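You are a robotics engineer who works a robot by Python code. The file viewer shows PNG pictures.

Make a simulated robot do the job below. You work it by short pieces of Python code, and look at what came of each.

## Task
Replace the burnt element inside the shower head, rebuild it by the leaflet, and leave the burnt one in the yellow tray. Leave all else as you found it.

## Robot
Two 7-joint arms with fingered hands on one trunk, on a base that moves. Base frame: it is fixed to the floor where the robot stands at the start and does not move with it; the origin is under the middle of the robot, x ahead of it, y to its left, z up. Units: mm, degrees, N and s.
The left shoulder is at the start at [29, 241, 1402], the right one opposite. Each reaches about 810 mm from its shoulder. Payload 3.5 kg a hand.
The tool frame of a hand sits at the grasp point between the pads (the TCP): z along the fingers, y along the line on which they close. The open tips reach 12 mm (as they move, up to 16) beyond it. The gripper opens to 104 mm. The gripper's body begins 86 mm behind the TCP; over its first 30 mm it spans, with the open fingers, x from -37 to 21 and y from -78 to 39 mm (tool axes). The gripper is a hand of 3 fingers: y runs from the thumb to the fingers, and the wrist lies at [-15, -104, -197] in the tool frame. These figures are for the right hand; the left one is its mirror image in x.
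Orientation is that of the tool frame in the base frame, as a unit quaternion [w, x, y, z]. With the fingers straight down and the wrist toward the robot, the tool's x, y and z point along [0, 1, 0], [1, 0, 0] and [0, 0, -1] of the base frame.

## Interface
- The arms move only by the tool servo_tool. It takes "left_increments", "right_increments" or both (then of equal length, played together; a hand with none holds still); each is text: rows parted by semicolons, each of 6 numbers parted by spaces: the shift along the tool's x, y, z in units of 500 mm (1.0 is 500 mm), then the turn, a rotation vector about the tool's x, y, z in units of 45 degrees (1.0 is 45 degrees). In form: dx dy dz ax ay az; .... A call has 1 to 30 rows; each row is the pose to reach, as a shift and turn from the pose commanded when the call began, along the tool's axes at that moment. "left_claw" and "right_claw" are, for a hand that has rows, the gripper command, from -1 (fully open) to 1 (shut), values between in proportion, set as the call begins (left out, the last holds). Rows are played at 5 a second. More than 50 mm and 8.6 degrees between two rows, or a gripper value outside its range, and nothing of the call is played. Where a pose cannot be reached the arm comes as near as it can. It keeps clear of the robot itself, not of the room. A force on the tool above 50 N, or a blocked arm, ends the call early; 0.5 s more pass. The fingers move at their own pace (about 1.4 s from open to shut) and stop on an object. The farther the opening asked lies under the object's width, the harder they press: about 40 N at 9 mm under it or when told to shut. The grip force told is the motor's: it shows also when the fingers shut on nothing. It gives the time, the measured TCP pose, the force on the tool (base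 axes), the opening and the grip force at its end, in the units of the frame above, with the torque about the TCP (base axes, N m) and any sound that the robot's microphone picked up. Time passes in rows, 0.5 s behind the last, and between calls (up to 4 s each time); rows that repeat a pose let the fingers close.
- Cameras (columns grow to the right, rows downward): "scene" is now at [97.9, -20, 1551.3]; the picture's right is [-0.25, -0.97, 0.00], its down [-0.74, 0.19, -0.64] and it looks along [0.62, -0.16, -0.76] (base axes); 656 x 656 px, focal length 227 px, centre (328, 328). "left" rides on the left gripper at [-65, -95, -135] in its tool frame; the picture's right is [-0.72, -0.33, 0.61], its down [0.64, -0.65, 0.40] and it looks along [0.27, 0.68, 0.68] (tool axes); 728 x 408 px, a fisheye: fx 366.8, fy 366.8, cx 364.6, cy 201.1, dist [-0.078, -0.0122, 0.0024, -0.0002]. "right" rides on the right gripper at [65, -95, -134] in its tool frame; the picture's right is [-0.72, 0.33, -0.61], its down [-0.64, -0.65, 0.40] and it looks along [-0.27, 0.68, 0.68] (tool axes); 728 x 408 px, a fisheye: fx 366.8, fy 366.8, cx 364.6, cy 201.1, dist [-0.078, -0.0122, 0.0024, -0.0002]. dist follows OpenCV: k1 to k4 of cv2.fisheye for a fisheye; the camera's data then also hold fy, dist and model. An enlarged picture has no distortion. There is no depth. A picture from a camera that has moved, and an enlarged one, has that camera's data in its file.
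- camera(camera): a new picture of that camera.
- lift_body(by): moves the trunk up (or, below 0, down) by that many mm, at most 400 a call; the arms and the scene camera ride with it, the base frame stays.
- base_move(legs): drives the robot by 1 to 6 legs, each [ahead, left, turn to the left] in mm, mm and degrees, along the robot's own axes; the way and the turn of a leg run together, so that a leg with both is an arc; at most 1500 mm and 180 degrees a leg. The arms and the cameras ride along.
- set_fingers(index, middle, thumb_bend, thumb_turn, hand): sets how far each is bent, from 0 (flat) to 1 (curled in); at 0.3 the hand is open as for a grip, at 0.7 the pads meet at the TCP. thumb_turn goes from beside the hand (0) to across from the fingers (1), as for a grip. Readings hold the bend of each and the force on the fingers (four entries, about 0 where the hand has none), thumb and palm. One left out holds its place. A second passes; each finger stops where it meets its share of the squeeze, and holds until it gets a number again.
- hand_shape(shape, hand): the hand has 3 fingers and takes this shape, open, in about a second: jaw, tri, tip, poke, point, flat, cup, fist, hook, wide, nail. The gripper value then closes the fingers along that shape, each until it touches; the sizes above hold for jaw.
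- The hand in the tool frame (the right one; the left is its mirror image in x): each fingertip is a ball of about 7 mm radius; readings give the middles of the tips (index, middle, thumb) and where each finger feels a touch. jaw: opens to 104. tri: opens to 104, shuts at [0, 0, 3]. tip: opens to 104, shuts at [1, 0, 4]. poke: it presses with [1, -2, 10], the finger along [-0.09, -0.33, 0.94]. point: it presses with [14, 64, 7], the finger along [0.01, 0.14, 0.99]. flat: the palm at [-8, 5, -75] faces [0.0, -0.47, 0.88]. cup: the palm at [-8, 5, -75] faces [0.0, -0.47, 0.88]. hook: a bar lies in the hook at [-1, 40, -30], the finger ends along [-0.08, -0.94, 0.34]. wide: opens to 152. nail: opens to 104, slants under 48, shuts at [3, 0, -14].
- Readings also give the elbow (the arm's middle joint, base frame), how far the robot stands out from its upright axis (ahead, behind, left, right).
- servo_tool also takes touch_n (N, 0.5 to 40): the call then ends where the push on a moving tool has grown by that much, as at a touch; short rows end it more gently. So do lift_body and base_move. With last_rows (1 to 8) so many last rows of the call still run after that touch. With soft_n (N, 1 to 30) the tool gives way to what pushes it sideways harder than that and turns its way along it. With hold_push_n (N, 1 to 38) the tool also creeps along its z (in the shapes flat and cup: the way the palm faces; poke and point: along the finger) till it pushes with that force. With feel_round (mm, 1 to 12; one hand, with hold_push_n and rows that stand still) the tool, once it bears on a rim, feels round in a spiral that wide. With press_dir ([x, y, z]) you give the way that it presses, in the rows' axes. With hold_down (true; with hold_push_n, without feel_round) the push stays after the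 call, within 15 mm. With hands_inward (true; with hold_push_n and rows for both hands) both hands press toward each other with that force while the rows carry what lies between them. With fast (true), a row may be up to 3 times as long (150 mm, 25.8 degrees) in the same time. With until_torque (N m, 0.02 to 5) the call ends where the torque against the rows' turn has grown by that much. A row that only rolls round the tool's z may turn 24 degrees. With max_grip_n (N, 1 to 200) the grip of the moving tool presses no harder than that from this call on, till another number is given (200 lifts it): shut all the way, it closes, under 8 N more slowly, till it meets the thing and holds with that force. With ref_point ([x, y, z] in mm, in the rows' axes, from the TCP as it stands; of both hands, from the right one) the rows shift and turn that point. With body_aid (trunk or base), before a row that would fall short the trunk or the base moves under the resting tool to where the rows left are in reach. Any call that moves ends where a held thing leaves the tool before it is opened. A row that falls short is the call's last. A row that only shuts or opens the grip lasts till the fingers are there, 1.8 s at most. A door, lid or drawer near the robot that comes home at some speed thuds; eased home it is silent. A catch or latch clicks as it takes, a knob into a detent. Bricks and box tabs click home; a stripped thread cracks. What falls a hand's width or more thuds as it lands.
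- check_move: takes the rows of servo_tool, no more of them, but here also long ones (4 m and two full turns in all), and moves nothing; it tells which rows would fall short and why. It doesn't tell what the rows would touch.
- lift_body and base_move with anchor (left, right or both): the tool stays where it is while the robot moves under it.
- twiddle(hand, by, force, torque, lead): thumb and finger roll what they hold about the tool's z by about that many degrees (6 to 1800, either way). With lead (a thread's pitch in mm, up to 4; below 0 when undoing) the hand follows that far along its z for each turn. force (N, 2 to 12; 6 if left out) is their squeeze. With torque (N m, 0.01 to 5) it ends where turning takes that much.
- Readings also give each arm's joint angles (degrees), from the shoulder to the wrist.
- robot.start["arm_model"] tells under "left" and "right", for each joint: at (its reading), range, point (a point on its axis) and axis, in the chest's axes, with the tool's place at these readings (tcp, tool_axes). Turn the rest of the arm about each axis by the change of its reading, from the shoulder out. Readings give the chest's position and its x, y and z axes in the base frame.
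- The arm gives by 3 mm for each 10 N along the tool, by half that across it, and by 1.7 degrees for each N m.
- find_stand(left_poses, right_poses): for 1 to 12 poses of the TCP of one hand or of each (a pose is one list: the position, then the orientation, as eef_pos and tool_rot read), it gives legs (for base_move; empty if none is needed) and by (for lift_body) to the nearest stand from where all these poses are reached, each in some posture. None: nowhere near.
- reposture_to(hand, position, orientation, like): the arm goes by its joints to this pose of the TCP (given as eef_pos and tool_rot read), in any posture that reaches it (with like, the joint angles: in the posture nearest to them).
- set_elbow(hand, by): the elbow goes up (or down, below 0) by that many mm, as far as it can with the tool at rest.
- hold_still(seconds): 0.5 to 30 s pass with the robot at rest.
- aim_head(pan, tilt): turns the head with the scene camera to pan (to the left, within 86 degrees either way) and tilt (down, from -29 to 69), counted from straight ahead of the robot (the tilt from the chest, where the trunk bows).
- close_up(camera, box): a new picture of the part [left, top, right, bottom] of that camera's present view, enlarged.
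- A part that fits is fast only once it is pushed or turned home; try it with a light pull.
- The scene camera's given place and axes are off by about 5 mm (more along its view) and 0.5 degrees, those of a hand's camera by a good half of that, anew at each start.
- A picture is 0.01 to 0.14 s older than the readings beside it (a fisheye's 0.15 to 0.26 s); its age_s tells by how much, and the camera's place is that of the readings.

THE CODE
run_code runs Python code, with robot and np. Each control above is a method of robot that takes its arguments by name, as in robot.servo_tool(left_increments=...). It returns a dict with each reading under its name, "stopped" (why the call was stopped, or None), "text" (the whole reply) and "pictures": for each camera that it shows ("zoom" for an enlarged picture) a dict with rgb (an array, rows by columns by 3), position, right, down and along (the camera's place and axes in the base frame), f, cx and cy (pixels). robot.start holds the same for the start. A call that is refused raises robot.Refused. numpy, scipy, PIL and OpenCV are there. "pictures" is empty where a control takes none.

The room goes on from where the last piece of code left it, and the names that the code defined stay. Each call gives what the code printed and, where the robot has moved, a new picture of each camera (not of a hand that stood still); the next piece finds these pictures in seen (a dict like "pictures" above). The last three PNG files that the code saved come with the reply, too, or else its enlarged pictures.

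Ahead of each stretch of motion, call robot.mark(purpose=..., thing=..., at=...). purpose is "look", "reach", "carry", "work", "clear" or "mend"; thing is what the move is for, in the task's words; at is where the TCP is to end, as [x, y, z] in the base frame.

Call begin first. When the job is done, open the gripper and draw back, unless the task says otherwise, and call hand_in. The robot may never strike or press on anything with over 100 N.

Request:
begin()

```text
The code runs in /workdir/runs/start0.
clock: 0.0
left_eef_pos: [346.2, 7.7, 1039.2]
left_tool_rot: [0.0, 0.707, 0.707, 0.001]
left_contact_force: [-0.6, -0.2, -0.1]
left_ft_torque: [0.0, -0.02, 0.0]
left_gripper_width: 103.8
left_grip_force: 0.1
left_shape: jaw
left_bend: [0.3, 0.3, 0.3, 0.97]
left_finger forces: [0.0, 0.1, 0.0, 0.0, 0.1, 0.0]
left_fingertips: [[-5.9, 58.5, 3.1], [10.7, 58.5, 2.9], [0.2, -58.7, 2.5]]
left_joint angles: [6.4, -3.0, -46.4, 118.2, -24.6, -96.2, 38.1]
left_elbow: [74.9, 203.1, 1105.3]
right_eef_pos: [424.7, -388.7, 1047.9]
right_tool_rot: [0.0, 0.707, 0.707, 0.0]
right_contact_force: [-0.1, -1.0, -0.1]
right_ft_torque: [-0.01, 0.04, 0.01]
right_gripper_width: 103.5
right_grip_force: 0.1
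right_shape: jaw
right_bend: [0.3, 0.3, 0.3, 0.97]
right_finger forces: [0.1, 0.0, 0.0, 0.0, 0.0, 0.2]
right_fingertips: [[6.2, 57.4, 3.2], [-11.2, 58.8, 4.2], [-0.4, -58.9, 2.6]]
right_joint angles: [0.4, 37.7, 7.2, 112.8, 35.2, -74.6, 8.6]
right_elbow: [53.5, -428.6, 1161.6]
trunk travel left (down, up): [-496.0, 258.0]
robot x, y, heading: [-0.8, -1.7, 0.1]
stands out: [501.0, 240.0, 302.0, 496.0]
chest position: [8.0, -1.1, 1400.6]
chest axes: [[0.9997, 0.0, -0.0238], [0.0, 1.0, 0.0], [0.0238, 0.0, 0.9997]]
head pan, tilt: [-14.6, 49.9]
at 0 s; pictures: scene, right, left
```

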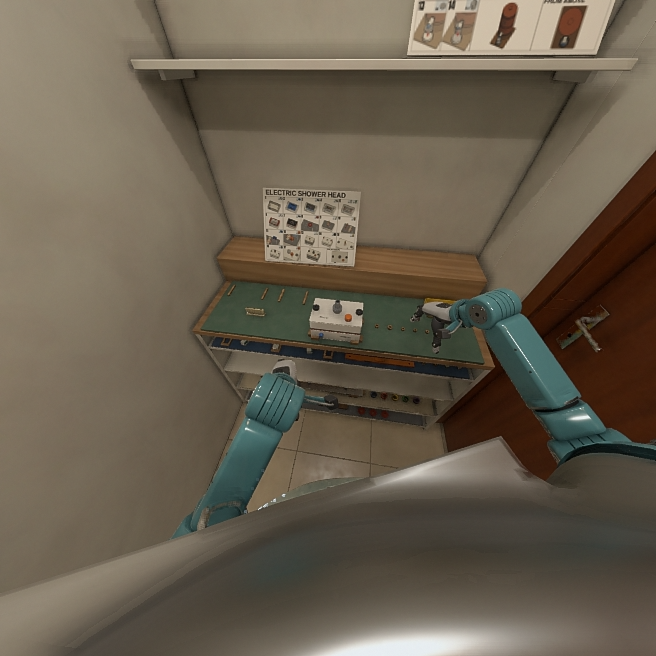

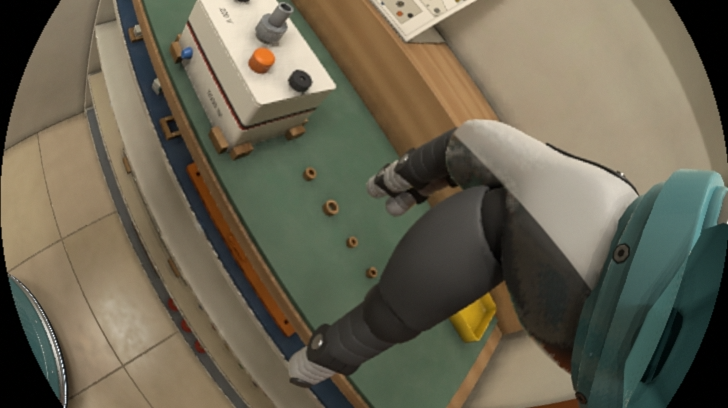

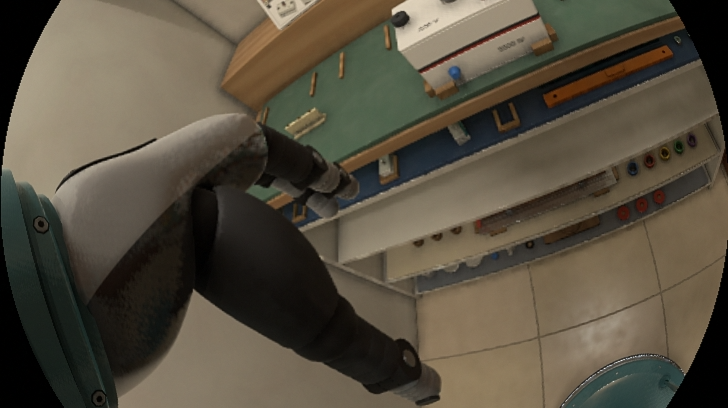

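```python
from PIL import Image
r=robot.close_up(camera="scene", box=[255,180,370,275])
z=r['pictures']['zoom']; print(z['rgb'].shape, z.keys())
Image.fromarray(z['rgb']).save('a.png')
r=robot.close_up(camera="scene", box=[290,280,380,360])
Image.fromarray(r['pictures']['zoom']['rgb']).save('b.png')
r=robot.close_up(camera="scene", box=[190,230,500,430])
Image.fromarray(r['pictures']['zoom']['rgb']).save('c.png')
print(robot.start.keys())
print(robot.start['arm_model'])
```

```text
(656, 656, 3) dict_keys(['position', 'right', 'down', 'along', 'f', 'cx', 'cy', 'age_s', 'rgb'])
dict_keys(['stopped', 'text', 'clock', 'left_eef_pos', 'left_tool_rot', 'left_contact_force', 'left_ft_torque', 'left_gripper_width', 'left_grip_force', 'left_shape', 'left_bend', 'left_finger forces', 'left_fingertips', 'left_joint angles', 'left_elbow', 'right_eef_pos', 'right_tool_rot', 'right_contact_force', 'right_ft_torque', 'right_gripper_width', 'right_grip_force', 'right_shape', 'right_bend', 'right_finger forces', 'right_fingertips', 'right_joint angles', 'right_elbow', 'trunk travel left (down, up)', 'robot x, y, heading', 'stands out', 'chest position', 'chest axes', 'head pan, tilt', 'pictures', 'arm_model'])
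{'left': {'at': [6.4, -3.01, -46.44, 118.2, -24.65, -96.2, 38.05], 'range': [[-66.0, 170.0], [-23.0, 147.0], [-147.0, 147.0], [2.0, 144.0], [-164.0, 164.0], [-115.0, 115.0], [-172.0, 172.0]], 'point': [[20.0, 173.5, 0.0], [20.0, 240.5, 0.0], [30.1, 235.8, -89.8], [73.1, 203.9, -296.0], [133.9, 138.2, -268.8], [237.5, 22.1, -160.9], [271.7, 22.2, -204.0]], 'axis': [[0.0, -1.0, 0.0], [0.9938, 0.0, 0.1115], [-0.1114, 0.0524, 0.9924], [-0.7242, -0.6882, -0.0449], [-0.5472, 0.613, -0.57], [-0.4831, -0.7874, -0.383], [-0.6204, -0.0008, 0.7843]], 'slides': [False, False, False, False, False, False, False], 'tcp': [346.6, 7.2, -355.6], 'tool_axes': [[-0.0004, 1.0, 0.0007], [0.9997, 0.0004, 0.0235], [0.0235, 0.0007, -0.9997]]}, 'right': {'at': [0.36, 37.69, 7.25, 112.75, 35.15, -74.59, 8.6], 'range': [[-66.0, 170.0], [-23.0, 147.0], [-147.0, 147.0], [2.0, 144.0], [-164.0, 164.0], [-115.0, 115.0], [-172.0, 172.0]], 'point': [[20.0, -173.5, 0.0], [20.0, -240.5, 0.0], [20.5, -295.8, -71.6], [50.0, -427.8, -236.3], [142.4, -432.2, -222.2], [315.2, -404.9, -149.7], [349.3, -404.9, -192.8]], 'axis': [[0.0, -1.0, 0.0], [-1.0, 0.0, -0.0063], [0.005, -0.6113, -0.7914], [-0.13, -0.7851, 0.6056], [0.9124, 0.1444, 0.383], [0.1172, -0.9887, 0.0936], [0.6206, -0.0007, -0.7842]], 'slides': [False, False, False, False, False, False, False], 'tcp': [424.2, -389.9, -344.4], 'tool_axes': [[0.0, 1.0, -0.0009], [0.9997, 0.0, 0.0237], [0.0237, -0.0009, -0.9997]]}}
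at 0 s; pictures: a.png, b.png, c.png
```

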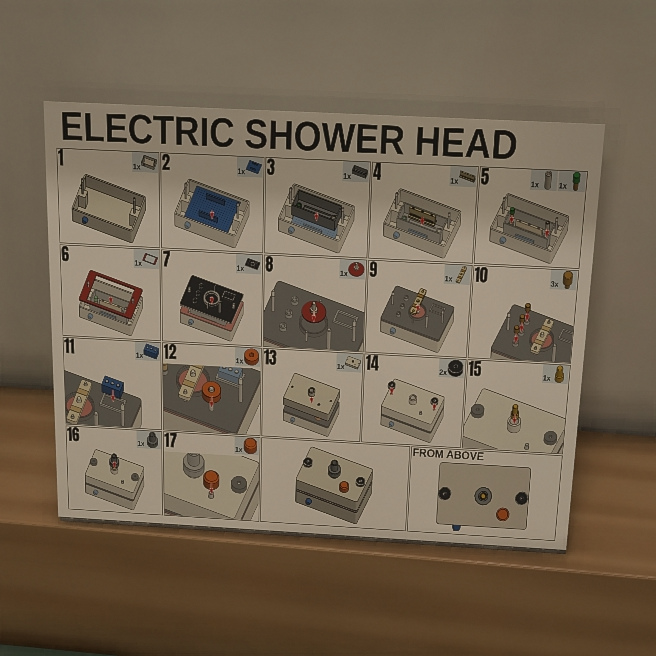

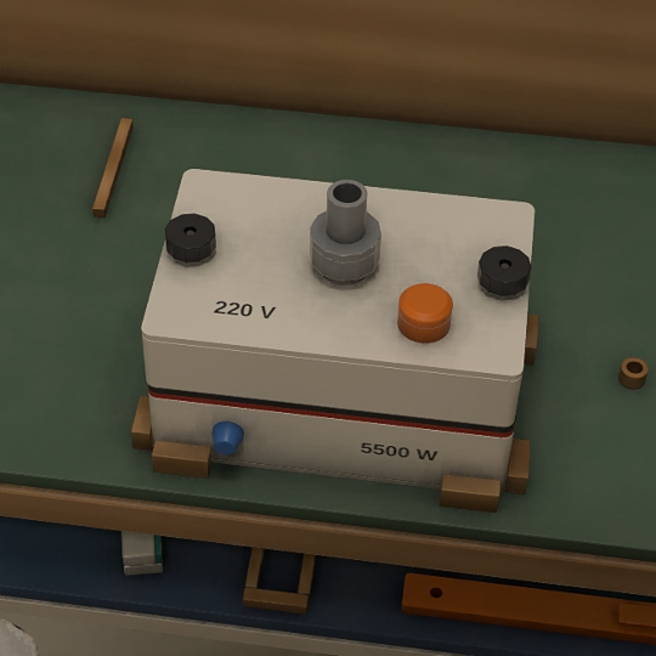

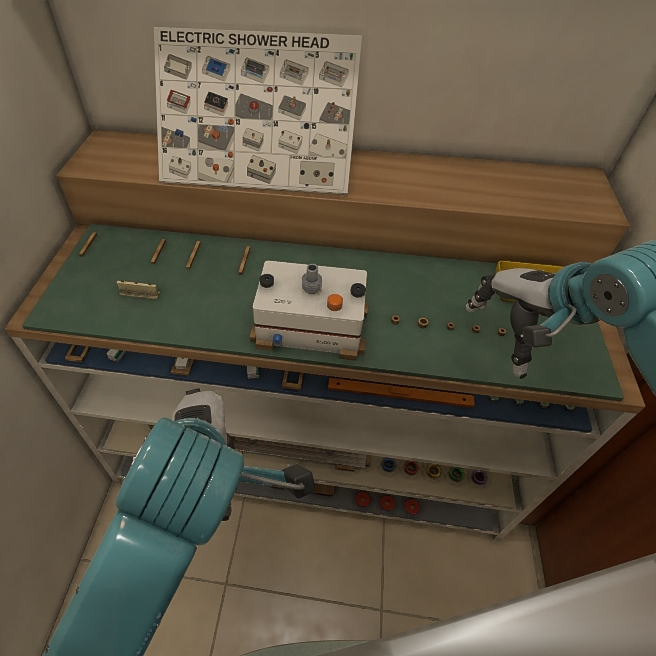

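```python
def cu(box,name,cam="scene"):
    r=robot.close_up(camera=cam, box=box)
    z=r['pictures']['zoom']
    Image.fromarray(z['rgb']).save(name)
    return z
cu([262,195,312,245],'a.png');cu([312,195,362,245],'b.png');cu([262,222,312,272],'c.png')
```

```text
at 0 s; pictures: a.png, b.png, c.png
```

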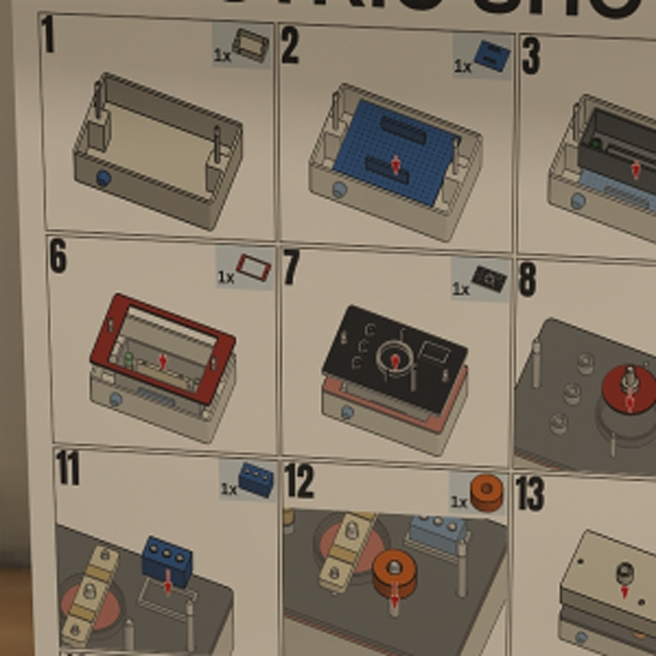

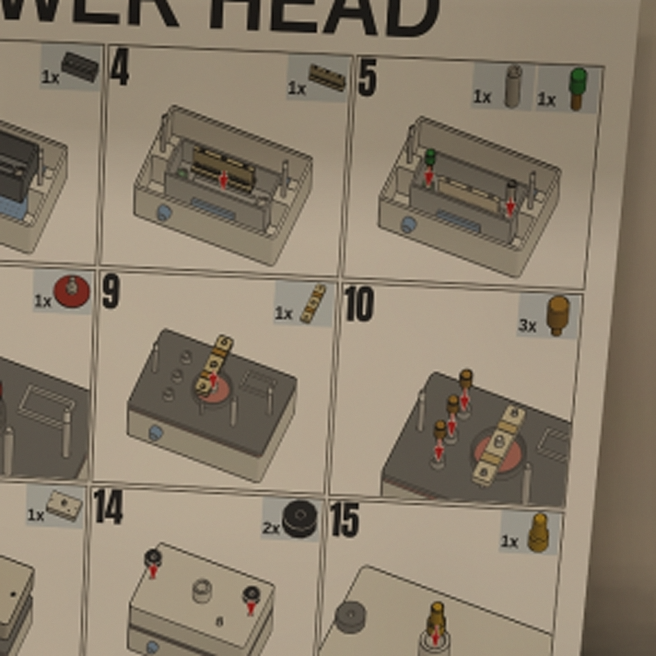

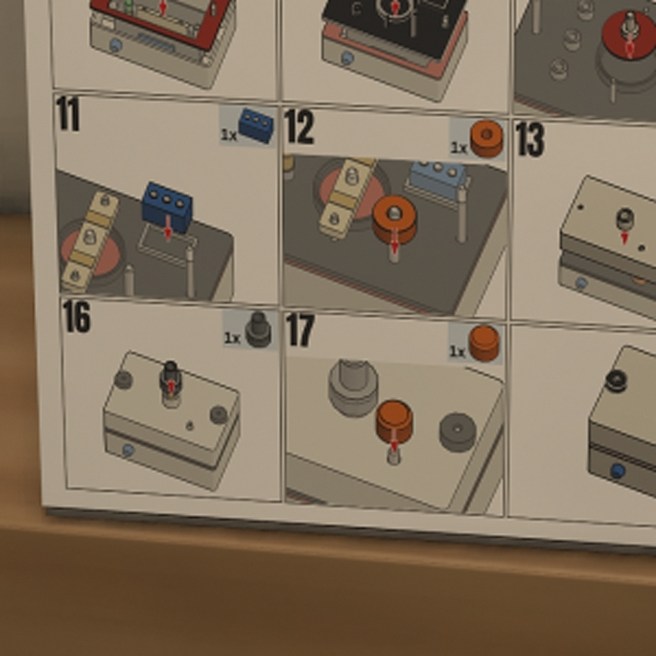

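```python
cu([215,270,315,350],'a.png');cu([360,280,470,360],'b.png');cu([312,222,362,272],'c.png')
```

```text
at 0 s; pictures: a.png, b.png, c.png
```

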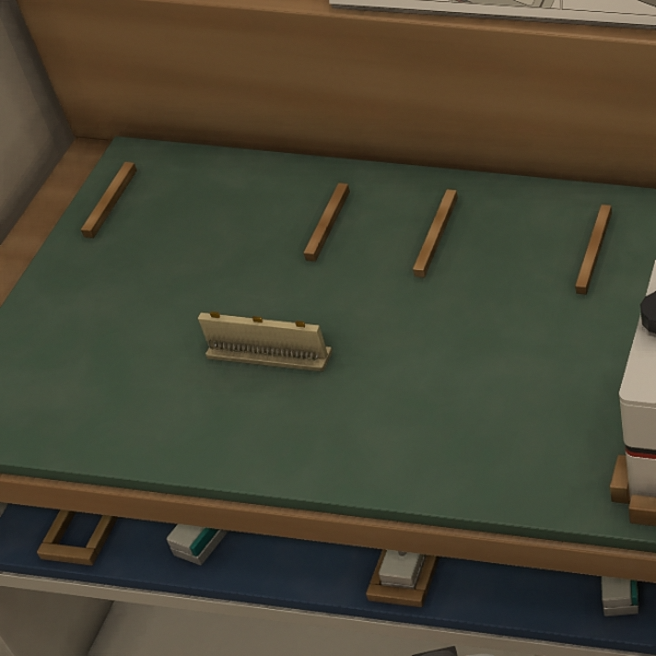

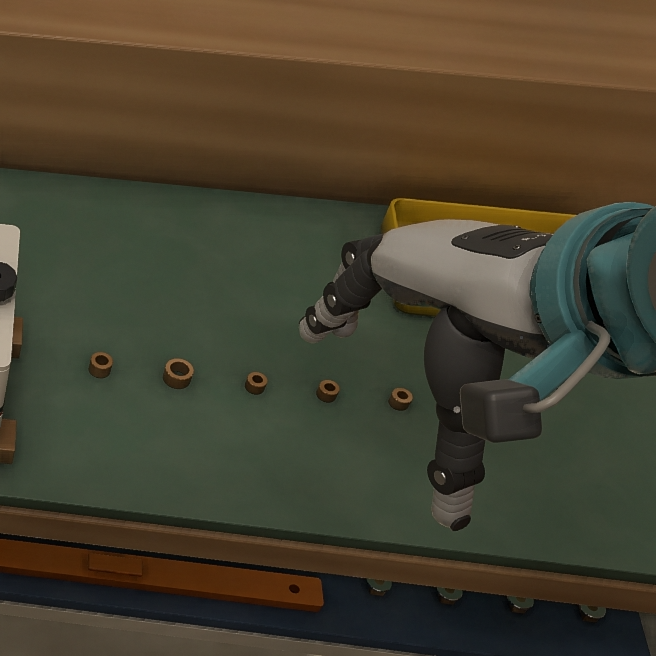

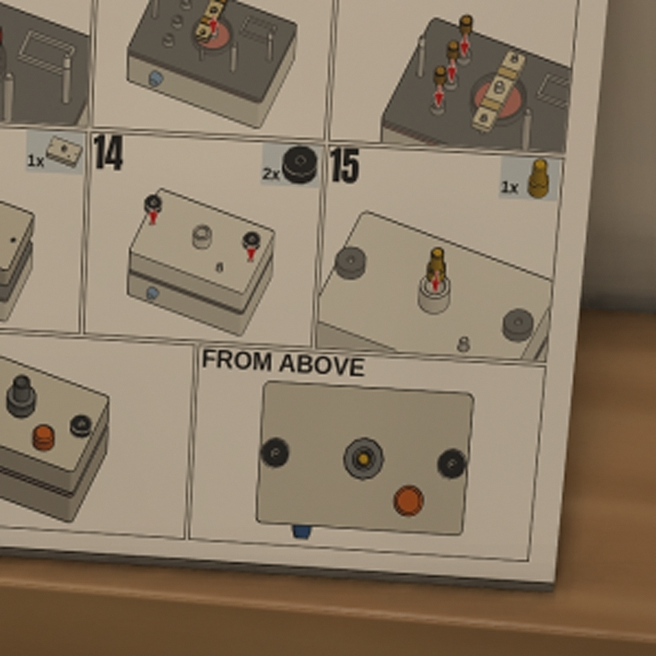

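```python
cu([200,320,330,420],'a.png');cu([320,330,480,440],'b.png');cu([400,0,620,100],'c.png')
```

```text
at 0 s; pictures: a.png, b.png, c.png
```

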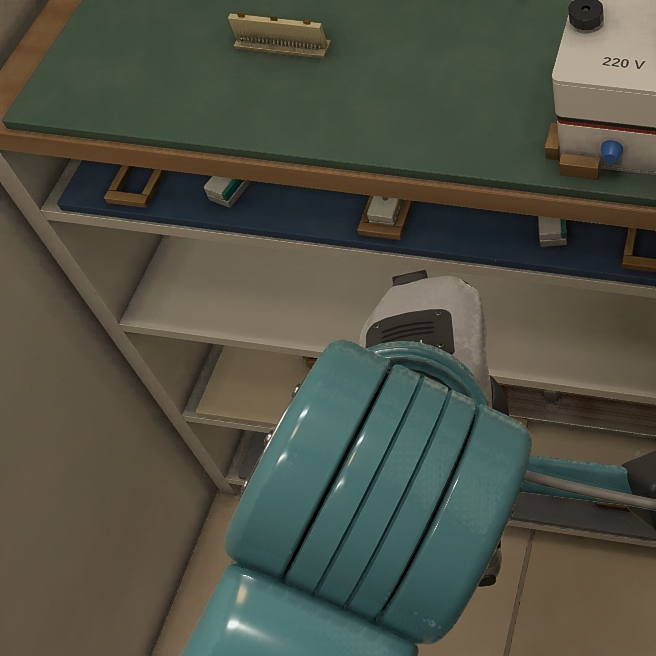

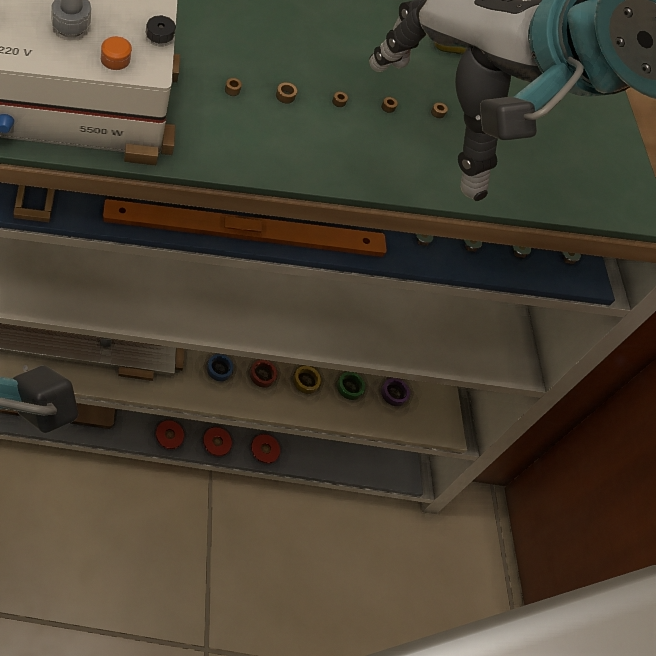

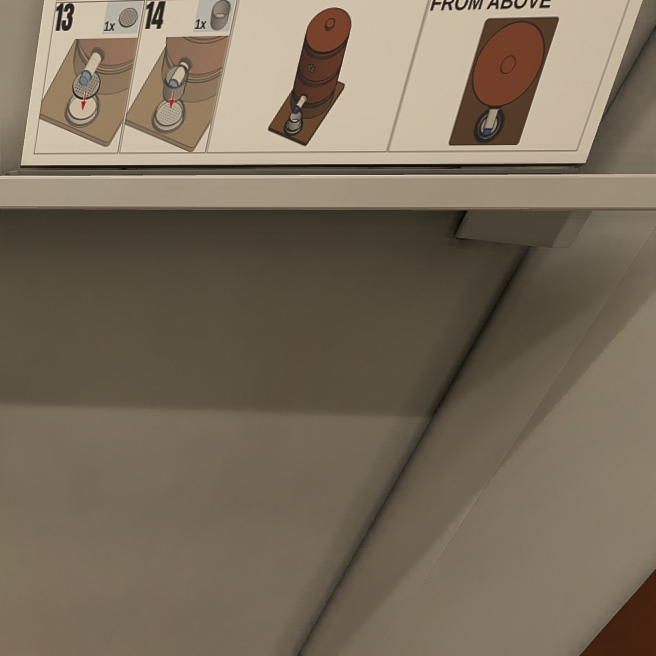

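```python
import cv2, json
from scipy.spatial.transform import Rotation as Rot
np.set_printoptions(precision=1,suppress=True,linewidth=160)
def ray(p,u,v):
    f=p['f']; fy=p.get('fy',f)
    x=(u-p['cx'])/f; y=(v-p['cy'])/fy
    if p.get('dist') is not None and len(p.get('dist'))>0:
        k=p['dist']; rd=np.hypot(x,y); th=rd
        for _ in range(20):
            g=th*(1+k[0]*th**2+k[1]*th**4+k[2]*th**6+k[3]*th**8)-rd
            dg=1+3*k[0]*th**2+5*k[1]*th**4+7*k[2]*th**6+9*k[3]*th**8
            th-=g/dg
        s=np.sin(th)/max(rd,1e-9); d=np.array([x*s,y*s,np.cos(th)])
    else: d=np.array([x,y,1.])
    D=d[0]*np.array(p['right'])+d[1]*np.array(p['down'])+d[2]*np.array(p['along'])
    return np.array(p['position'],float),D/np.linalg.norm(D)
def proj(p,X):
    d=np.array(X,float)-np.array(p['position'])
    c=np.array([d@np.array(p['right']),d@np.array(p['down']),d@np.array(p['along'])])
    f=p['f']; fy=p.get('fy',f)
    if p.get('dist') is not None and len(p.get('dist'))>0:
        k=p['dist']; r=np.hypot(c[0],c[1]); th=np.arctan2(r,c[2])
        rd=th*(1+k[0]*th**2+k[1]*th**4+k[2]*th**6+k[3]*th**8)
        return np.array([p['cx']+f*rd*c[0]/max(r,1e-9),p['cy']+fy*rd*c[1]/max(r,1e-9)])
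    return np.array([p['cx']+f*c[0]/c[2],p['cy']+fy*c[1]/c[2]])
def tri(*obs):
    A=np.zeros((3,3));b=np.zeros(3);R=[]
    for p,u,v in obs:
        o,d=ray(p,u,v);M=np.eye(3)-np.outer(d,d);A+=M;b+=M@o;R.append((o,M))
    X=np.linalg.solve(A,b)
    return X,[round(float(np.linalg.norm(M@(X-o))),1) for o,M in R]
def onz(p,u,v,z):
    o,d=ray(p,u,v); return o+d*(z-o[2])/d[2]
P0=robot.start['pictures']
for k,p in P0.items(): print(k,{a:b for a,b in p.items() if a!='rgb'})
zs=cu([290,280,380,360],'a.png'); zr=cu([170,0,400,230],'b.png','right'); zl=cu([380,0,580,120],'c.png','left')
for p in (zs,zr,zl): print({a:b for a,b in p.items() if a!='rgb'},p['rgb'].shape)
```

```text
scene {'position': array([  97.9,  -20. , 1551.3]), 'right': array([-0.3, -1. ,  0. ]), 'down': array([-0.7,  0.2, -0.6]), 'along': array([ 0.6, -0.2, -0.8]), 'f': 227.4, 'cx': 328.0, 'cy': 328.0, 'age_s': 0.053}
right {'position': array([ 328.5, -324.6, 1181.6]), 'right': array([ 0.3, -0.7,  0.6]), 'down': array([-0.7, -0.6, -0.4]), 'along': array([ 0.7, -0.3, -0.7]), 'f': 366.8, 'cx': 364.6, 'cy': 201.1, 'fy': 366.8, 'dist': array([-0.1, -0. ,  0. , -0. ]), 'model': 'fisheye', 'age_s': 0.203}
left {'position': array([ 252.1,  -57.1, 1172.1]), 'right': array([-0.3, -0.7, -0.6]), 'down': array([-0.7,  0.6, -0.4]), 'along': array([ 0.7,  0.3, -0.7]), 'f': 366.8, 'cx': 364.6, 'cy': 201.1, 'fy': 366.8, 'dist': array([-0.1, -0. ,  0. , -0. ]), 'model': 'fisheye', 'age_s': 0.173}
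{'position': array([  97.9,  -20. , 1551.3]), 'right': array([-0.3, -1. ,  0. ]), 'down': array([-0.7,  0.2, -0.6]), 'along': array([ 0.6, -0.2, -0.8]), 'f': 1657.3, 'cx': 277.0, 'cy': 386.3, 'age_s': 0.053} (656, 656, 3)
{'position': array([ 328.5, -324.6, 1181.6]), 'right': array([ 0.3, -0.7,  0.6]), 'down': array([-0.7, -0.6, -0.4]), 'along': array([ 0.7, -0.3, -0.7]), 'f': 864.9, 'cx': 629.9, 'cy': 649.8, 'age_s': 0.203} (728, 728, 3)
{'position': array([ 252.1,  -57.1, 1172.1]), 'right': array([-0.3, -0.7, -0.6]), 'down': array([-0.7,  0.6, -0.4]), 'along': array([ 0.7,  0.3, -0.7]), 'f': 908.3, 'cx': -39.1, 'cy': 824.5, 'age_s': 0.173} (728, 728, 3)
at 0 s; pictures: a.png, b.png, c.png
```

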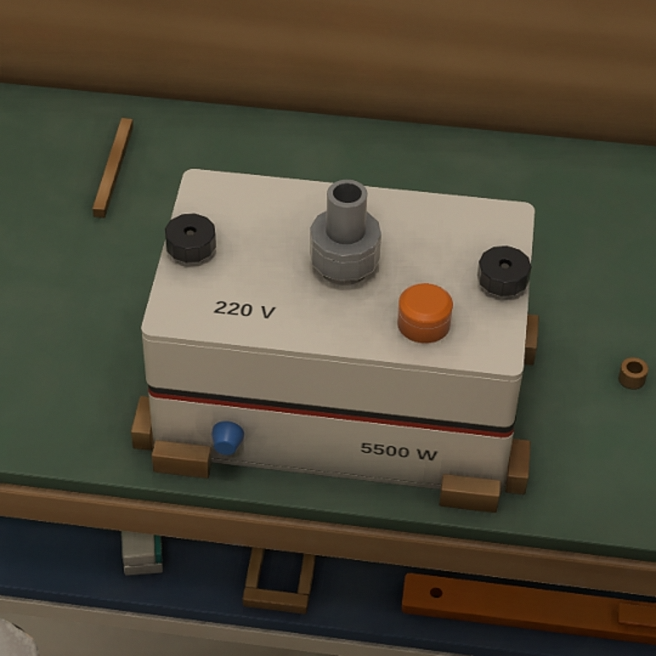

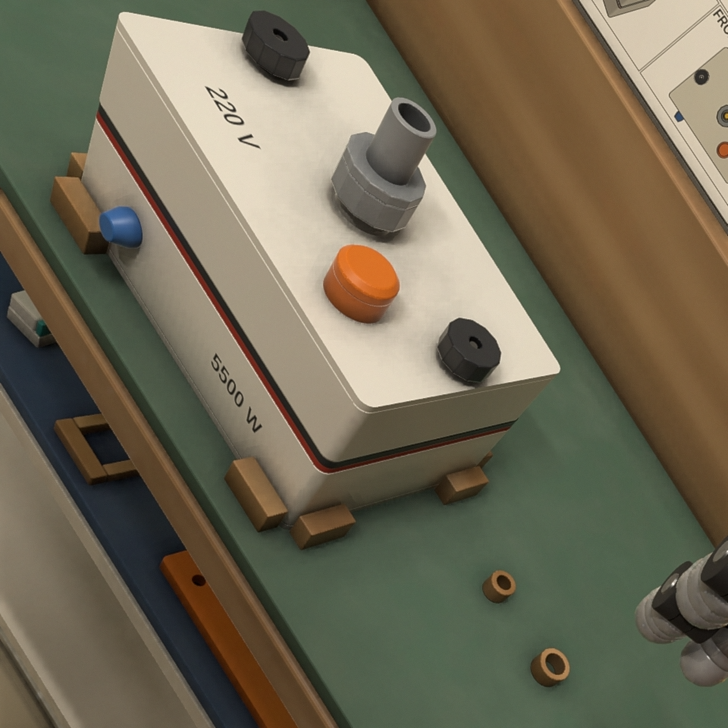

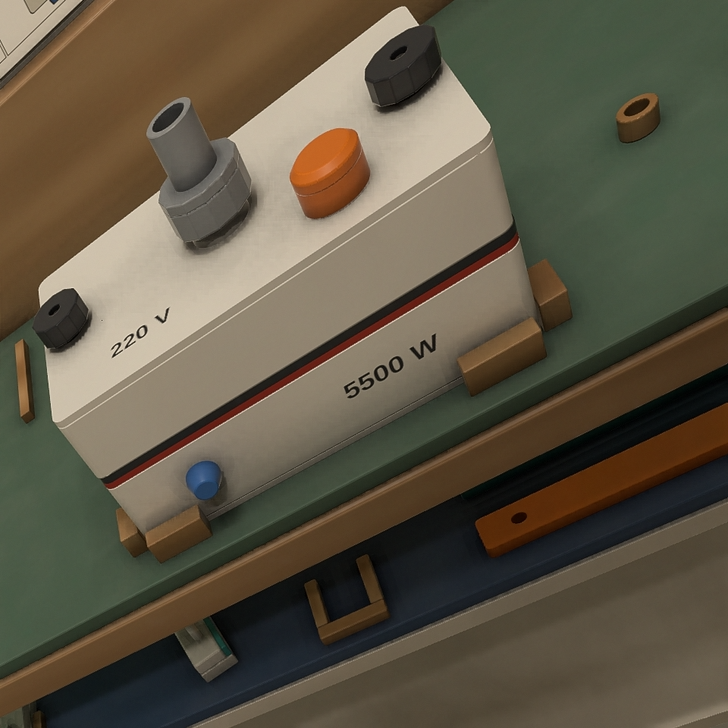

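```python
F={
'nutL':[(zs,190,231),(zr,283,35),(zl,54,311)],
'nutR':[(zs,505,264),(zr,475,342),(zl,398,53)],
'inlet':[(zs,347,192),(zr,413,117),(zl,169,117)],
'knob':[(zs,426,301),(zr,367,271),(zl,326,155)],
'blue':[(zs,227,445),(zr,109,229),(zl,203,485)],
'ring1':[(zs,634,367),(zr,502,581),(zl,637,107)],
'cFL':[(zs,143,332),(zr,120,13),(zl,54,422)],
'cFR':[(zs,521,376),(zr,363,407),(zl,491,136)],
'cBR':[(zs,534,205),(zr,560,370),(zl,405,7)],
'cBL':[(zs,185,170),(zr,360,55),(zl,39,285)],
}
for k,o in F.items():
    print(k,*tri(*o), tri(*o[:2])[0], tri(*o[1:])[0])
```

```text
nutL [ 726.3 -135.7  930. ] [4.1, 3.0, 2.2] [ 726.1 -136.3  928.9] [ 732.9 -135.4  928.6]
nutR [ 655.4 -289.1  934.2] [3.3, 2.4, 1.3] [ 656.6 -289.4  932.2] [ 658.9 -290.5  933.6]
inlet [ 690.5 -212.2  970.9] [2.8, 1.7, 2.0] [ 691.9 -212.3  968.6] [ 693.6 -213.   970.7]
knob [ 639.1 -240.8  934.9] [2.8, 1.7, 1.1] [ 641.  -240.6  932.4] [ 640.7 -241.8  935.1]
blue [ 646.7 -134.2  843.1] [3.9, 2.0, 2.7] [ 646.5 -134.7  841.5] [ 651.  -133.9  841.7]
ring1 [ 648.7 -375.9  833.6] [2.9, 3.7, 1.2] [ 649.4 -375.8  833.5] [ 651.5 -377.6  832.7]
cFL [675.1 -98.1 914.9] [4.1, 2.5, 2.8] [674.9 -98.7 913.4] [680.9 -97.3 913.4]
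cFR [ 593.9 -277.1  917.5] [3.2, 2.5, 0.7] [ 594.9 -277.2  915.9] [ 596.3 -278.1  917.3]
cBR [ 704.6 -324.8  920.8] [2.2, 2.3, 0.3] [ 704.6 -324.7  921. ] [ 707.3 -326.1  920.2]
cBL [ 786.1 -146.2  917.4] [3.3, 2.3, 1.8] [ 786.6 -146.5  916. ] [ 791.6 -146.3  916.3]
at 0 s; pictures: none, as the robot has not moved
```

```python
zc=cu([190,230,500,430],'c.png')
zL=cu([215,270,315,350],'a.png'); zR=cu([360,280,470,360],'b.png')
ZM=824
a=onz(zc,24,326,ZM); b=onz(zc,622,396,ZM); print(a,b,np.degrees(np.arctan2(*(a-b)[1::-1])))
ang=np.arctan2(*(a-b)[1::-1])-np.pi/2
W=np.array([np.cos(ang),np.sin(ang),0]);U=np.array([-np.sin(ang),np.cos(ang),0]);C0=np.array([690.,-212,0])
def bf(X): 
    d=np.array(X)-C0; return np.array([d@W,d@U,d[2]])
print(np.degrees(ang))
for n,(p,u,v,z) in dict(matFL=(zc,24,326,ZM),matFR=(zc,622,396,ZM),matBL=(zc,88,226,ZM),benchFL=(zc,7,330,ZM-5),benchFR=(zc,643,408,ZM-5),
  rail1a=(zL,130,164,832),rail1b=(zL,88,232,832),rail2a=(zL,343,185,832),rail2b=(zL,310,255,832),rail3a=(zL,451,191,832),rail3b=(zL,419,271,832),rail4a=(zL,606,206,832),rail4b=(zL,582,288,832),
  elL=(zL,206,356,ZM+2),elR=(zL,325,369,ZM+2),r1=(zR,101,360,834),r2=(zR,179,368,834),r3=(zR,257,379,834),r4=(zR,329,387,834),r5=(zR,401,394,834),trayBL=(zR,395,199,850),trayFL=(zR,397,310,ZM),
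  floorR=(P0['scene'],436,422,0),floorR2=(P0['scene'],446,450,0),floorL=(P0['scene'],244,400,0),floorL2=(P0['scene'],215,470,0)).items():
    print(n,bf(onz(p,u,v,z)))
print('robot',bf([0,0,0]))
for k,o in F.items(): print(k,bf(tri(*o)[0]))
```

```text
[818.3 337.5 824. ] [ 384.6 -693.   824. ] 67.1774073241334
-22.8225926758666
matFL [-94.9 556.3 824. ]
matFR [ -94.9 -561.7  824. ]
matBL [218.4 560.  824. ]
benchFL [-105.7  588.5  819. ]
benchFR [-111.5 -594.2  819. ]
rail1a [187.7 527.3 832. ]
rail1b [111.2 526.5 832. ]
rail2a [187.3 361.6 832. ]
rail2b [110.7 360.9 832. ]
rail3a [192.1 280.8 832. ]
rail3b [105.8 280.1 832. ]
rail4a [192.1 164.4 832. ]
rail4b [105.4 163.6 832. ]
elL [ 11.3 400.9 826. ]
elR [ 11.3 318.2 826. ]
r1 [  21.2 -165.9  834. ]
r2 [  21.6 -219.6  834. ]
r3 [  19.1 -272.6  834. ]
r4 [  18.9 -321.   834. ]
r5 [  19.6 -369.2  834. ]
trayBL [ 201.9 -383.5  850. ]
trayFL [ 109.9 -381.4  824. ]
floorR [ -29.4 -689.2    0. ]
floorR2 [-193.  -723.3    0. ]
floorL [-67.5 624.8   0. ]
floorL2 [-495.4  632.7    0. ]
robot [-718.2  -72.2    0. ]
nutL [  3.9  84.4 930. ]
nutR [ -2.  -84.5 934.2]
inlet [  0.5   0.  970.9]
knob [-35.8 -46.3 934.9]
blue [-70.   54.9 843.1]
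ring1 [  25.5 -167.1  833.6]
cFL [-57.9  99.2 914.9]
cFR [-63.4 -97.3 917.5]
cBR [ 57.2 -98.3 920.8]
cBL [ 63.1  98.  917.4]
at 0 s; pictures: c.png, a.png, b.png
```

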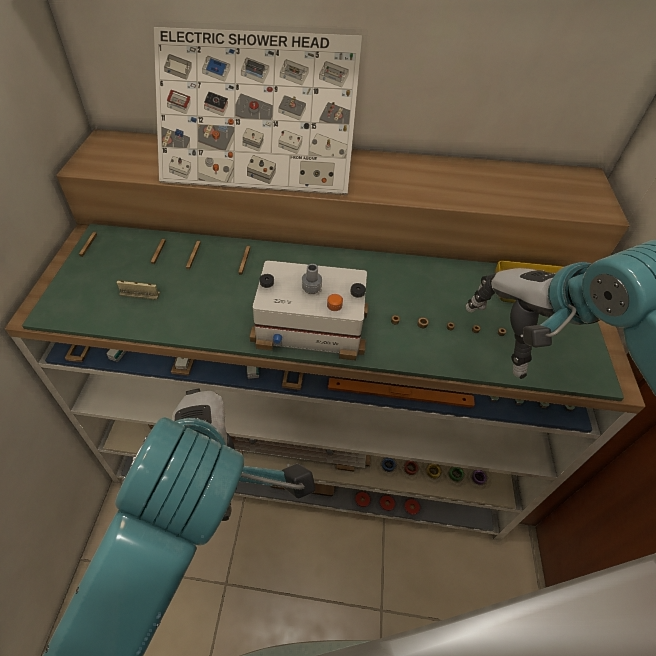

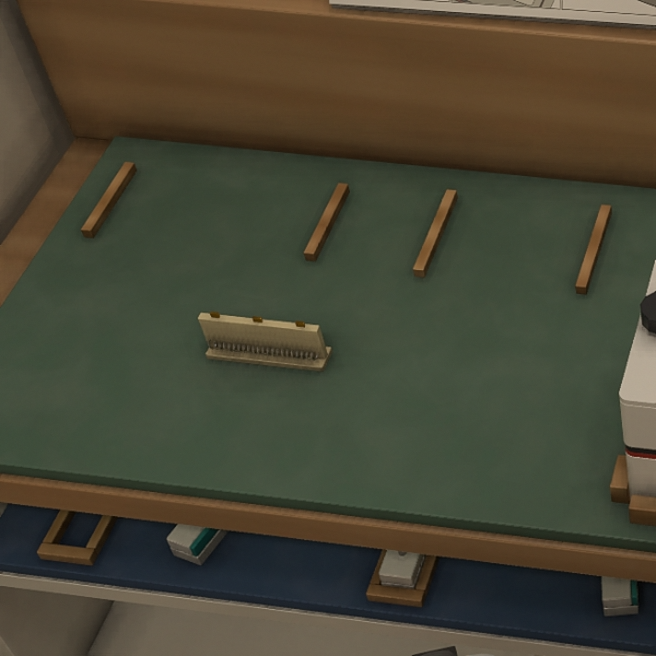

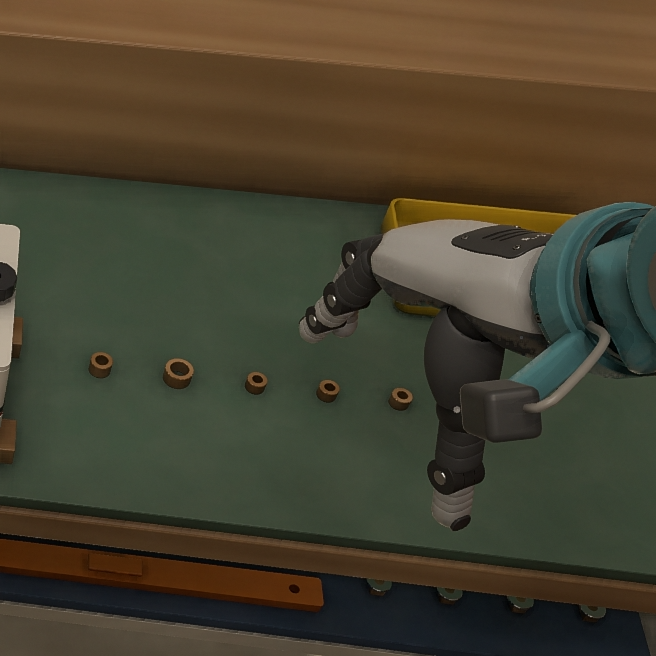

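```python
for z in (150,250,350,450):
    print(z,'scene',onz(P0['scene'],330,478,z),'left',[onz(P0['left'],u,v,z) for u,v in [(562,405),(600,368),(650,353),(683,358)]],'right',[onz(P0['right'],u,v,z) for u,v in [(10,273),(45,320),(65,400)]])
def wf(w,u,z): return C0+W*w+U*u+np.array([0,0,z])
def Rdown(yaw):  # yaw: heading of tool y (thumb->fingers) in base frame, deg
    a=np.radians(yaw); y=np.array([np.cos(a),np.sin(a),0]); z=np.array([0,0,-1.]); x=np.cross(y,z)
    return np.stack([x,y,z],1)
def quat(R):
    q=Rot.from_matrix(R).as_quat(); return [float(q[3]),float(q[0]),float(q[1]),float(q[2])]
def rmat(q): return Rot.from_quat([q[1],q[2],q[3],q[0]]).as_matrix()
H=np.degrees(ang)
def pose(X,R): return [float(v) for v in X]+quat(R)
print(quat(Rdown(0)))
Lp=[pose(wf(0,85,925),Rdown(H)),pose(wf(11,360,845),Rdown(H)),pose(wf(0,0,850),Rdown(H)),pose(wf(149,222,835),Rdown(H)),pose(wf(0,0,1020),Rdown(H))]
Rp=[pose(wf(0,-85,925),Rdown(H)),pose(wf(150,-450,850),Rdown(H)),pose(wf(0,0,850),Rdown(H)),pose(wf(120,-240,880),Rdown(H)),pose(wf(0,0,1020),Rdown(H))]
print(robot.find_stand(left_poses=Lp,right_poses=Rp)['text'])
cu([240,430,400,520],'a.png')
```

```text
150 scene [254.6 -71.5 150. ] left [array([204.9, 103.3, 150. ]), array([229.4, -36.1, 150. ]), array([ 153.3, -178.9,  150. ]), array([  47.6, -260.9,  150. ])] right [array([218.7, 123.3, 150. ]), array([221.2, -62.8, 150. ]), array([  57.7, -222.7,  150. ])]
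250 scene [243.5 -67.8 250. ] left [array([209.5,  87.6, 250. ]), array([231.6, -38.2, 250. ]), array([ 163., -167.,  250.]), array([  67.7, -241. ,  250. ])] right [array([229.3,  79.9, 250. ]), array([231.6, -88.2, 250. ]), array([  83.9, -232.6,  250. ])]
350 scene [232.3 -64.2 350. ] left [array([214.1,  71.9, 350. ]), array([233.9, -40.2, 350. ]), array([ 172.6, -155.1,  350. ]), array([  87.7, -221. ,  350. ])] right [array([240. ,  36.5, 350. ]), array([ 242. , -113.6,  350. ]), array([ 110.2, -242.5,  350. ])]
450 scene [221.1 -60.5 450. ] left [array([218.8,  56.2, 450. ]), array([236.1, -42.3, 450. ]), array([ 182.3, -143.2,  450. ]), array([ 107.7, -201.1,  450. ])] right [array([250.6,  -7. , 450. ]), array([ 252.4, -138.9,  450. ]), array([ 136.4, -252.4,  450. ])]
[0.0, 0.7071067811865475, 0.7071067811865475, 0.0]
legs: [[225.0, -150.0, 0.0]]
by: -400.0
at 0 s; pictures: scene, a.png
```

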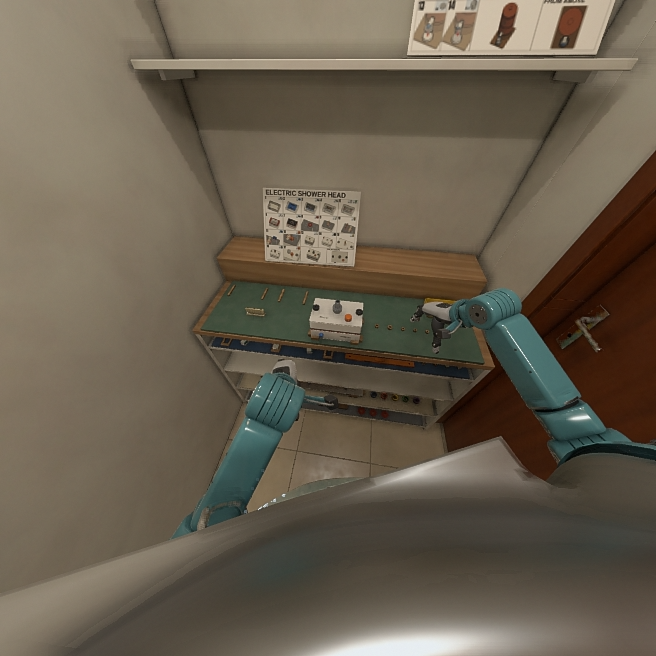

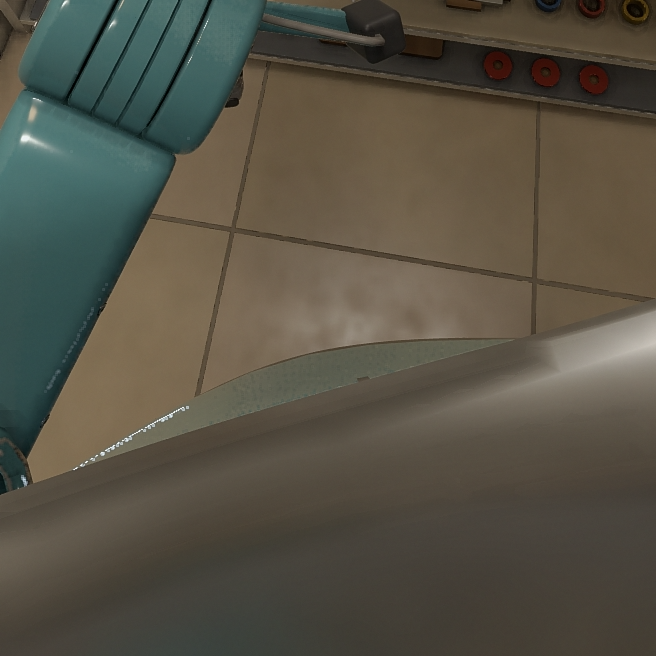

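```python
from scipy.optimize import least_squares
AM=robot.start['arm_model']
def fk(hand,q,pts=False):
    m=AM[hand]; R=np.eye(3); t=np.zeros(3); P=[]
    for i in range(7):
        a=np.array(m['axis'][i]);a=a/np.linalg.norm(a); p=np.array(m['point'][i])
        P.append(R@p+t)
        Ri=Rot.from_rotvec(a*np.radians(q[i]-m['at'][i])).as_matrix(); ti=p-Ri@p
        t=R@ti+t; R=R@Ri
    X=R@np.array(m['tcp'])+t; T=R@np.array(m['tool_axes']).T
    return (X,T,np.array(P)) if pts else (X,T)
def ik(hand,X,T,q0=None,wq=0.02):
    m=AM[hand]; rg=np.array(m['range']); q0=np.array(m['at'] if q0 is None else q0)
    mid=rg.mean(1); half=(rg[:,1]-rg[:,0])/2
    def f(q):
        x,t=fk(hand,q); return np.r_[x-X,Rot.from_matrix(t@T.T).as_rotvec()*300,wq*(q-q0),3*((q-mid)/half)**5]
    s=least_squares(f,np.clip(q0,rg[:,0]+1,rg[:,1]-1),bounds=(rg[:,0],rg[:,1])); return s.x,np.linalg.norm(s.fun[:6])
def test(w0,u0,zc_,lst):
    for hand,w,u,z,yaw in lst:
        X=np.array([w-w0-8,u-u0,z-zc_]); q,e=ik(hand,X,Rdown(yaw)); P=fk(hand,q,True)[2]
        print(hand,(w,u,z,yaw),q,round(e,1),'elbow',P[3]+[w0+8,u0,zc_])
lst=[('left',0,85,925,0),('left',11,360,845,0),('left',0,0,850,0),('left',0,0,1040,0),('left',149,222,835,0),('left',0,0,880,-90),('right',0,-85,925,0),('right',150,-450,850,0),('right',0,0,850,0),('right',120,-240,880,0),('right',0,0,1040,0),('right',0,0,880,90)]
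for w0,zc_ in ((-430,1400),(-430,1280),(-460,1250)):
    print(w0,zc_); test(w0,0,zc_,lst)
```

```text
-430 1400
left (0, 85, 925, 0) [ 10.7   9.5 -38.7  96.2  -9.9 -70.   42.1] 0.0 elbow [-324.3  272.8 1109. ]
left (11, 360, 845, 0) [  7.6  37.9 -27.9  76.5  25.6 -34.3  22.4] 0.0 elbow [-344.5  415.3 1159.3]
left (0, 0, 850, 0) [ 19.5  -0.4 -53.8  67.8 -16.8 -58.7  61.4] 0.0 elbow [-285.4  215.3 1121.5]
left (0, 0, 1040, 0) [ 22.6  -0.9 -46.2 102.8 -11.  -93.2  44.5] 0.0 elbow [-268.   215.1 1129.5]
left (149, 222, 835, 0) [ 40.1   6.1 -31.6  25.5  15.9 -25.8  17.1] 0.1 elbow [-189.1  257.8 1185.2]
left (0, 0, 880, -90) [ 30.8  -0.4 -34.5  53.1  52.7 -65.5 -73.4] 0.0 elbow [-227.3  222.  1153.2]
right (0, -85, 925, 0) [  7.7   5.5 -33.4  96.2 -12.4 -69.   36.5] 0.0 elbow [-337.7 -253.7 1104.2]
right (150, -450, 850, 0) [ 45.4  20.8   4.5  11.5  43.6 -27.4 -47.7] 27.5 elbow [-181.7 -349.6 1222.8]
right (0, 0, 850, 0) [ 16.7  -2.6 -48.2  67.8 -20.  -57.5  57. ] 0.0 elbow [-297.4 -205.2 1117.8]
right (120, -240, 880, 0) [ 24.1  10.6 -15.9  61.5   8.8 -46.4  11.9] 0.0 elbow [-255.3 -288.4 1139.2]
right (0, 0, 1040, 0) [ 22.   -1.4 -45.5 102.8 -11.6 -93.1  43.7] 0.0 elbow [-270.4 -212.5 1128.5]
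right (0, 0, 880, 90) [ 31.3   0.3 -36.3  53.1  54.2 -64.7 -72.8] 0.0 elbow [-225.5 -225.  1154.2]
-430 1280
left (0, 85, 925, 0) [ 15.2   5.8 -33.6 113.9  -7.3 -92.5  33. ] 0.0 elbow [-299.8  255.2  995.2]
left (11, 360, 845, 0) [  0.6  35.   -5.2 101.4  27.7 -60.7  12.4] 0.0 elbow [-370.8  411.4 1031.8]
left (0, 0, 850, 0) [ 19.4   1.2 -48.8  93.4 -12.5 -81.   49.6] 0.0 elbow [-283.7  225.2 1001.5]
left (0, 0, 1040, 0) [  32.9   -8.2  -40.7  111.2   -9.6 -113.1   36.8] 0.1 elbow [-222.9  179.  1043.6]
left (149, 222, 835, 0) [ 31.2  14.5 -24.3  69.   12.6 -58.2  19.4] 0.0 elbow [-226.9  304.7 1041.2]
left (0, 0, 880, -90) [ 33.5   6.5 -37.5  79.4  54.5 -80.3 -53.2] 0.0 elbow [-216.4  257.5 1041.1]
right (0, -85, 925, 0) [ 14.7   5.  -32.8 113.9  -7.9 -92.4  32. ] 0.0 elbow [-302.1 -251.4  994.1]
right (150, -450, 850, 0) [ 36.8  27.7  -3.3  48.7  35.7 -52.7 -19.7] 0.0 elbow [-218.5 -379.4 1082.9]
right (0, 0, 850, 0) [ 17.8  -0.3 -46.5  93.4 -14.2 -80.4  47.2] 0.0 elbow [-291.1 -218.   998.9]
right (120, -240, 880, 0) [ 25.1  15.9 -16.2  85.7  12.3 -70.   15.3] 0.0 elbow [-253.  -315.6 1027. ]
right (0, 0, 1040, 0) [  70.    14.6  -78.2  111.1   36.1 -101.8   84.4] 0.0 elbow [-118.9 -289.5 1183.6]
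right (0, 0, 880, 90) [ 34.6   7.9 -39.8  79.3  56.4 -78.8 -52.1] 0.0 elbow [-212.7 -263.6 1044.5]
-460 1250
left (0, 85, 925, 0) [ 23.2   5.6 -33.2 110.4  -2.9 -95.8  33.2] 0.0 elbow [-291.2  254.5  982.1]
left (11, 360, 845, 0) [  7.8  33.   -4.6  99.4  28.3 -66.6   9.7] 0.0 elbow [-369.   403.  1002.2]
left (0, 0, 850, 0) [ 25.7   0.4 -47.7  91.5  -8.1 -83.6  48.1] 0.0 elbow [-283.7  221.3  986.5]
left (0, 0, 1040, 0) [  74.1   13.8  -75.3  105.3   39.9 -100.1   79.8] 0.0 elbow [-141.9  285.5 1175. ]
left (149, 222, 835, 0) [ 37.8  12.7 -23.4  63.3  13.9 -59.7  16.7] 0.0 elbow [-229.2  295.5 1031.8]
left (0, 0, 880, -90) [ 40.    4.9 -36.6  73.9  56.8 -82.4 -53.9] 0.0 elbow [-220.3  249.4 1033.5]
right (0, -85, 925, 0) [ 23.2   5.6 -33.2 110.4  -2.9 -95.8  33.2] 0.0 elbow [-291.1 -254.5  982.1]
right (150, -450, 850, 0) [ 46.3  26.2  -4.   39.5  33.9 -53.1 -22.1] 0.0 elbow [-215.9 -372.  1083.1]
right (0, 0, 850, 0) [ 24.5  -0.7 -46.   91.5  -9.5 -83.3  46.3] 0.0 elbow [-288.7 -216.1  984.1]
right (120, -240, 880, 0) [ 32.4  15.3 -17.   80.5  13.8 -71.9  14.3] 0.0 elbow [-251.8 -311.8 1017.1]
right (0, 0, 1040, 0) [  73.3   13.6  -74.5  105.3   39.2 -100.6   79.2] 0.0 elbow [-142.6 -284.6 1171.6]
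right (0, 0, 880, 90) [ 41.1   6.3 -39.2  73.9  59.1 -80.8 -52.8] 0.0 elbow [-216.9 -255.8 1037.2]
at 0 s; pictures: none, as the robot has not moved
```

```python
S=dict(robot.start)
def upd(r,show=True):
    global S
    for k,v in r.items():
        if k!='pictures': S[k]=v
    if r.get('stopped'): print('STOPPED:',r['stopped'])
    return r
robot.mark(purpose="reach",thing="shower head",at=[float(v) for v in wf(0,-389,1048)])
r=upd(robot.base_move(legs=[[304,15,-22.9]])); print(r['text'])
```

```text
clock: 3.2
left_eef_pos: [613.3, -172.9, 1037.6]
left_tool_rot: [0.0, 0.834, 0.552, 0.0]
left_contact_force: [-0.1, -0.4, -0.8]
left_ft_torque: [0.01, 0.0, -0.01]
left_gripper_width: 103.8
left_grip_force: 0.0
left_shape: jaw
left_bend: [0.3, 0.3, 0.3, 0.97]
left_finger forces: [0.1, 0.0, 0.0, 0.0, 0.1, 0.0]
left_fingertips: [[-5.9, 58.5, 3.1], [10.7, 58.5, 2.9], [0.2, -58.7, 2.5]]
left_joint angles: [10.3, 0.5, -50.0, 118.2, -21.0, -98.4, 43.3]
left_elbow: [464.2, 124.0, 1105.7]
right_eef_pos: [529.9, -568.6, 1047.2]
right_tool_rot: [0.0, 0.834, 0.551, -0.001]
right_contact_force: [0.0, 0.1, -0.3]
right_ft_torque: [-0.01, -0.01, -0.02]
right_gripper_width: 103.5
right_grip_force: 0.1
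right_shape: jaw
right_bend: [0.3, 0.3, 0.3, 0.97]
right_finger forces: [0.0, 0.1, 0.0, 0.1, 0.0, 0.1]
right_fingertips: [[6.2, 57.4, 3.2], [-11.2, 58.8, 4.2], [-0.4, -58.9, 2.6]]
right_joint angles: [0.4, 37.7, 7.2, 112.8, 35.2, -74.6, 8.6]
right_elbow: [173.6, -455.9, 1165.5]
trunk travel left (down, up): [-496.0, 258.0]
robot x, y, heading: [292.6, -46.7, -23.2]
stands out: [500.0, 240.0, 306.0, 496.0]
chest position: [300.7, -46.7, 1402.4]
chest axes: [[0.9198, -0.3918, -0.0235], [0.3919, 0.92, 0.0], [0.0217, -0.0092, 0.9997]]
head pan, tilt: [-14.6, 49.9]
at 3 s; pictures: scene, right, left
```

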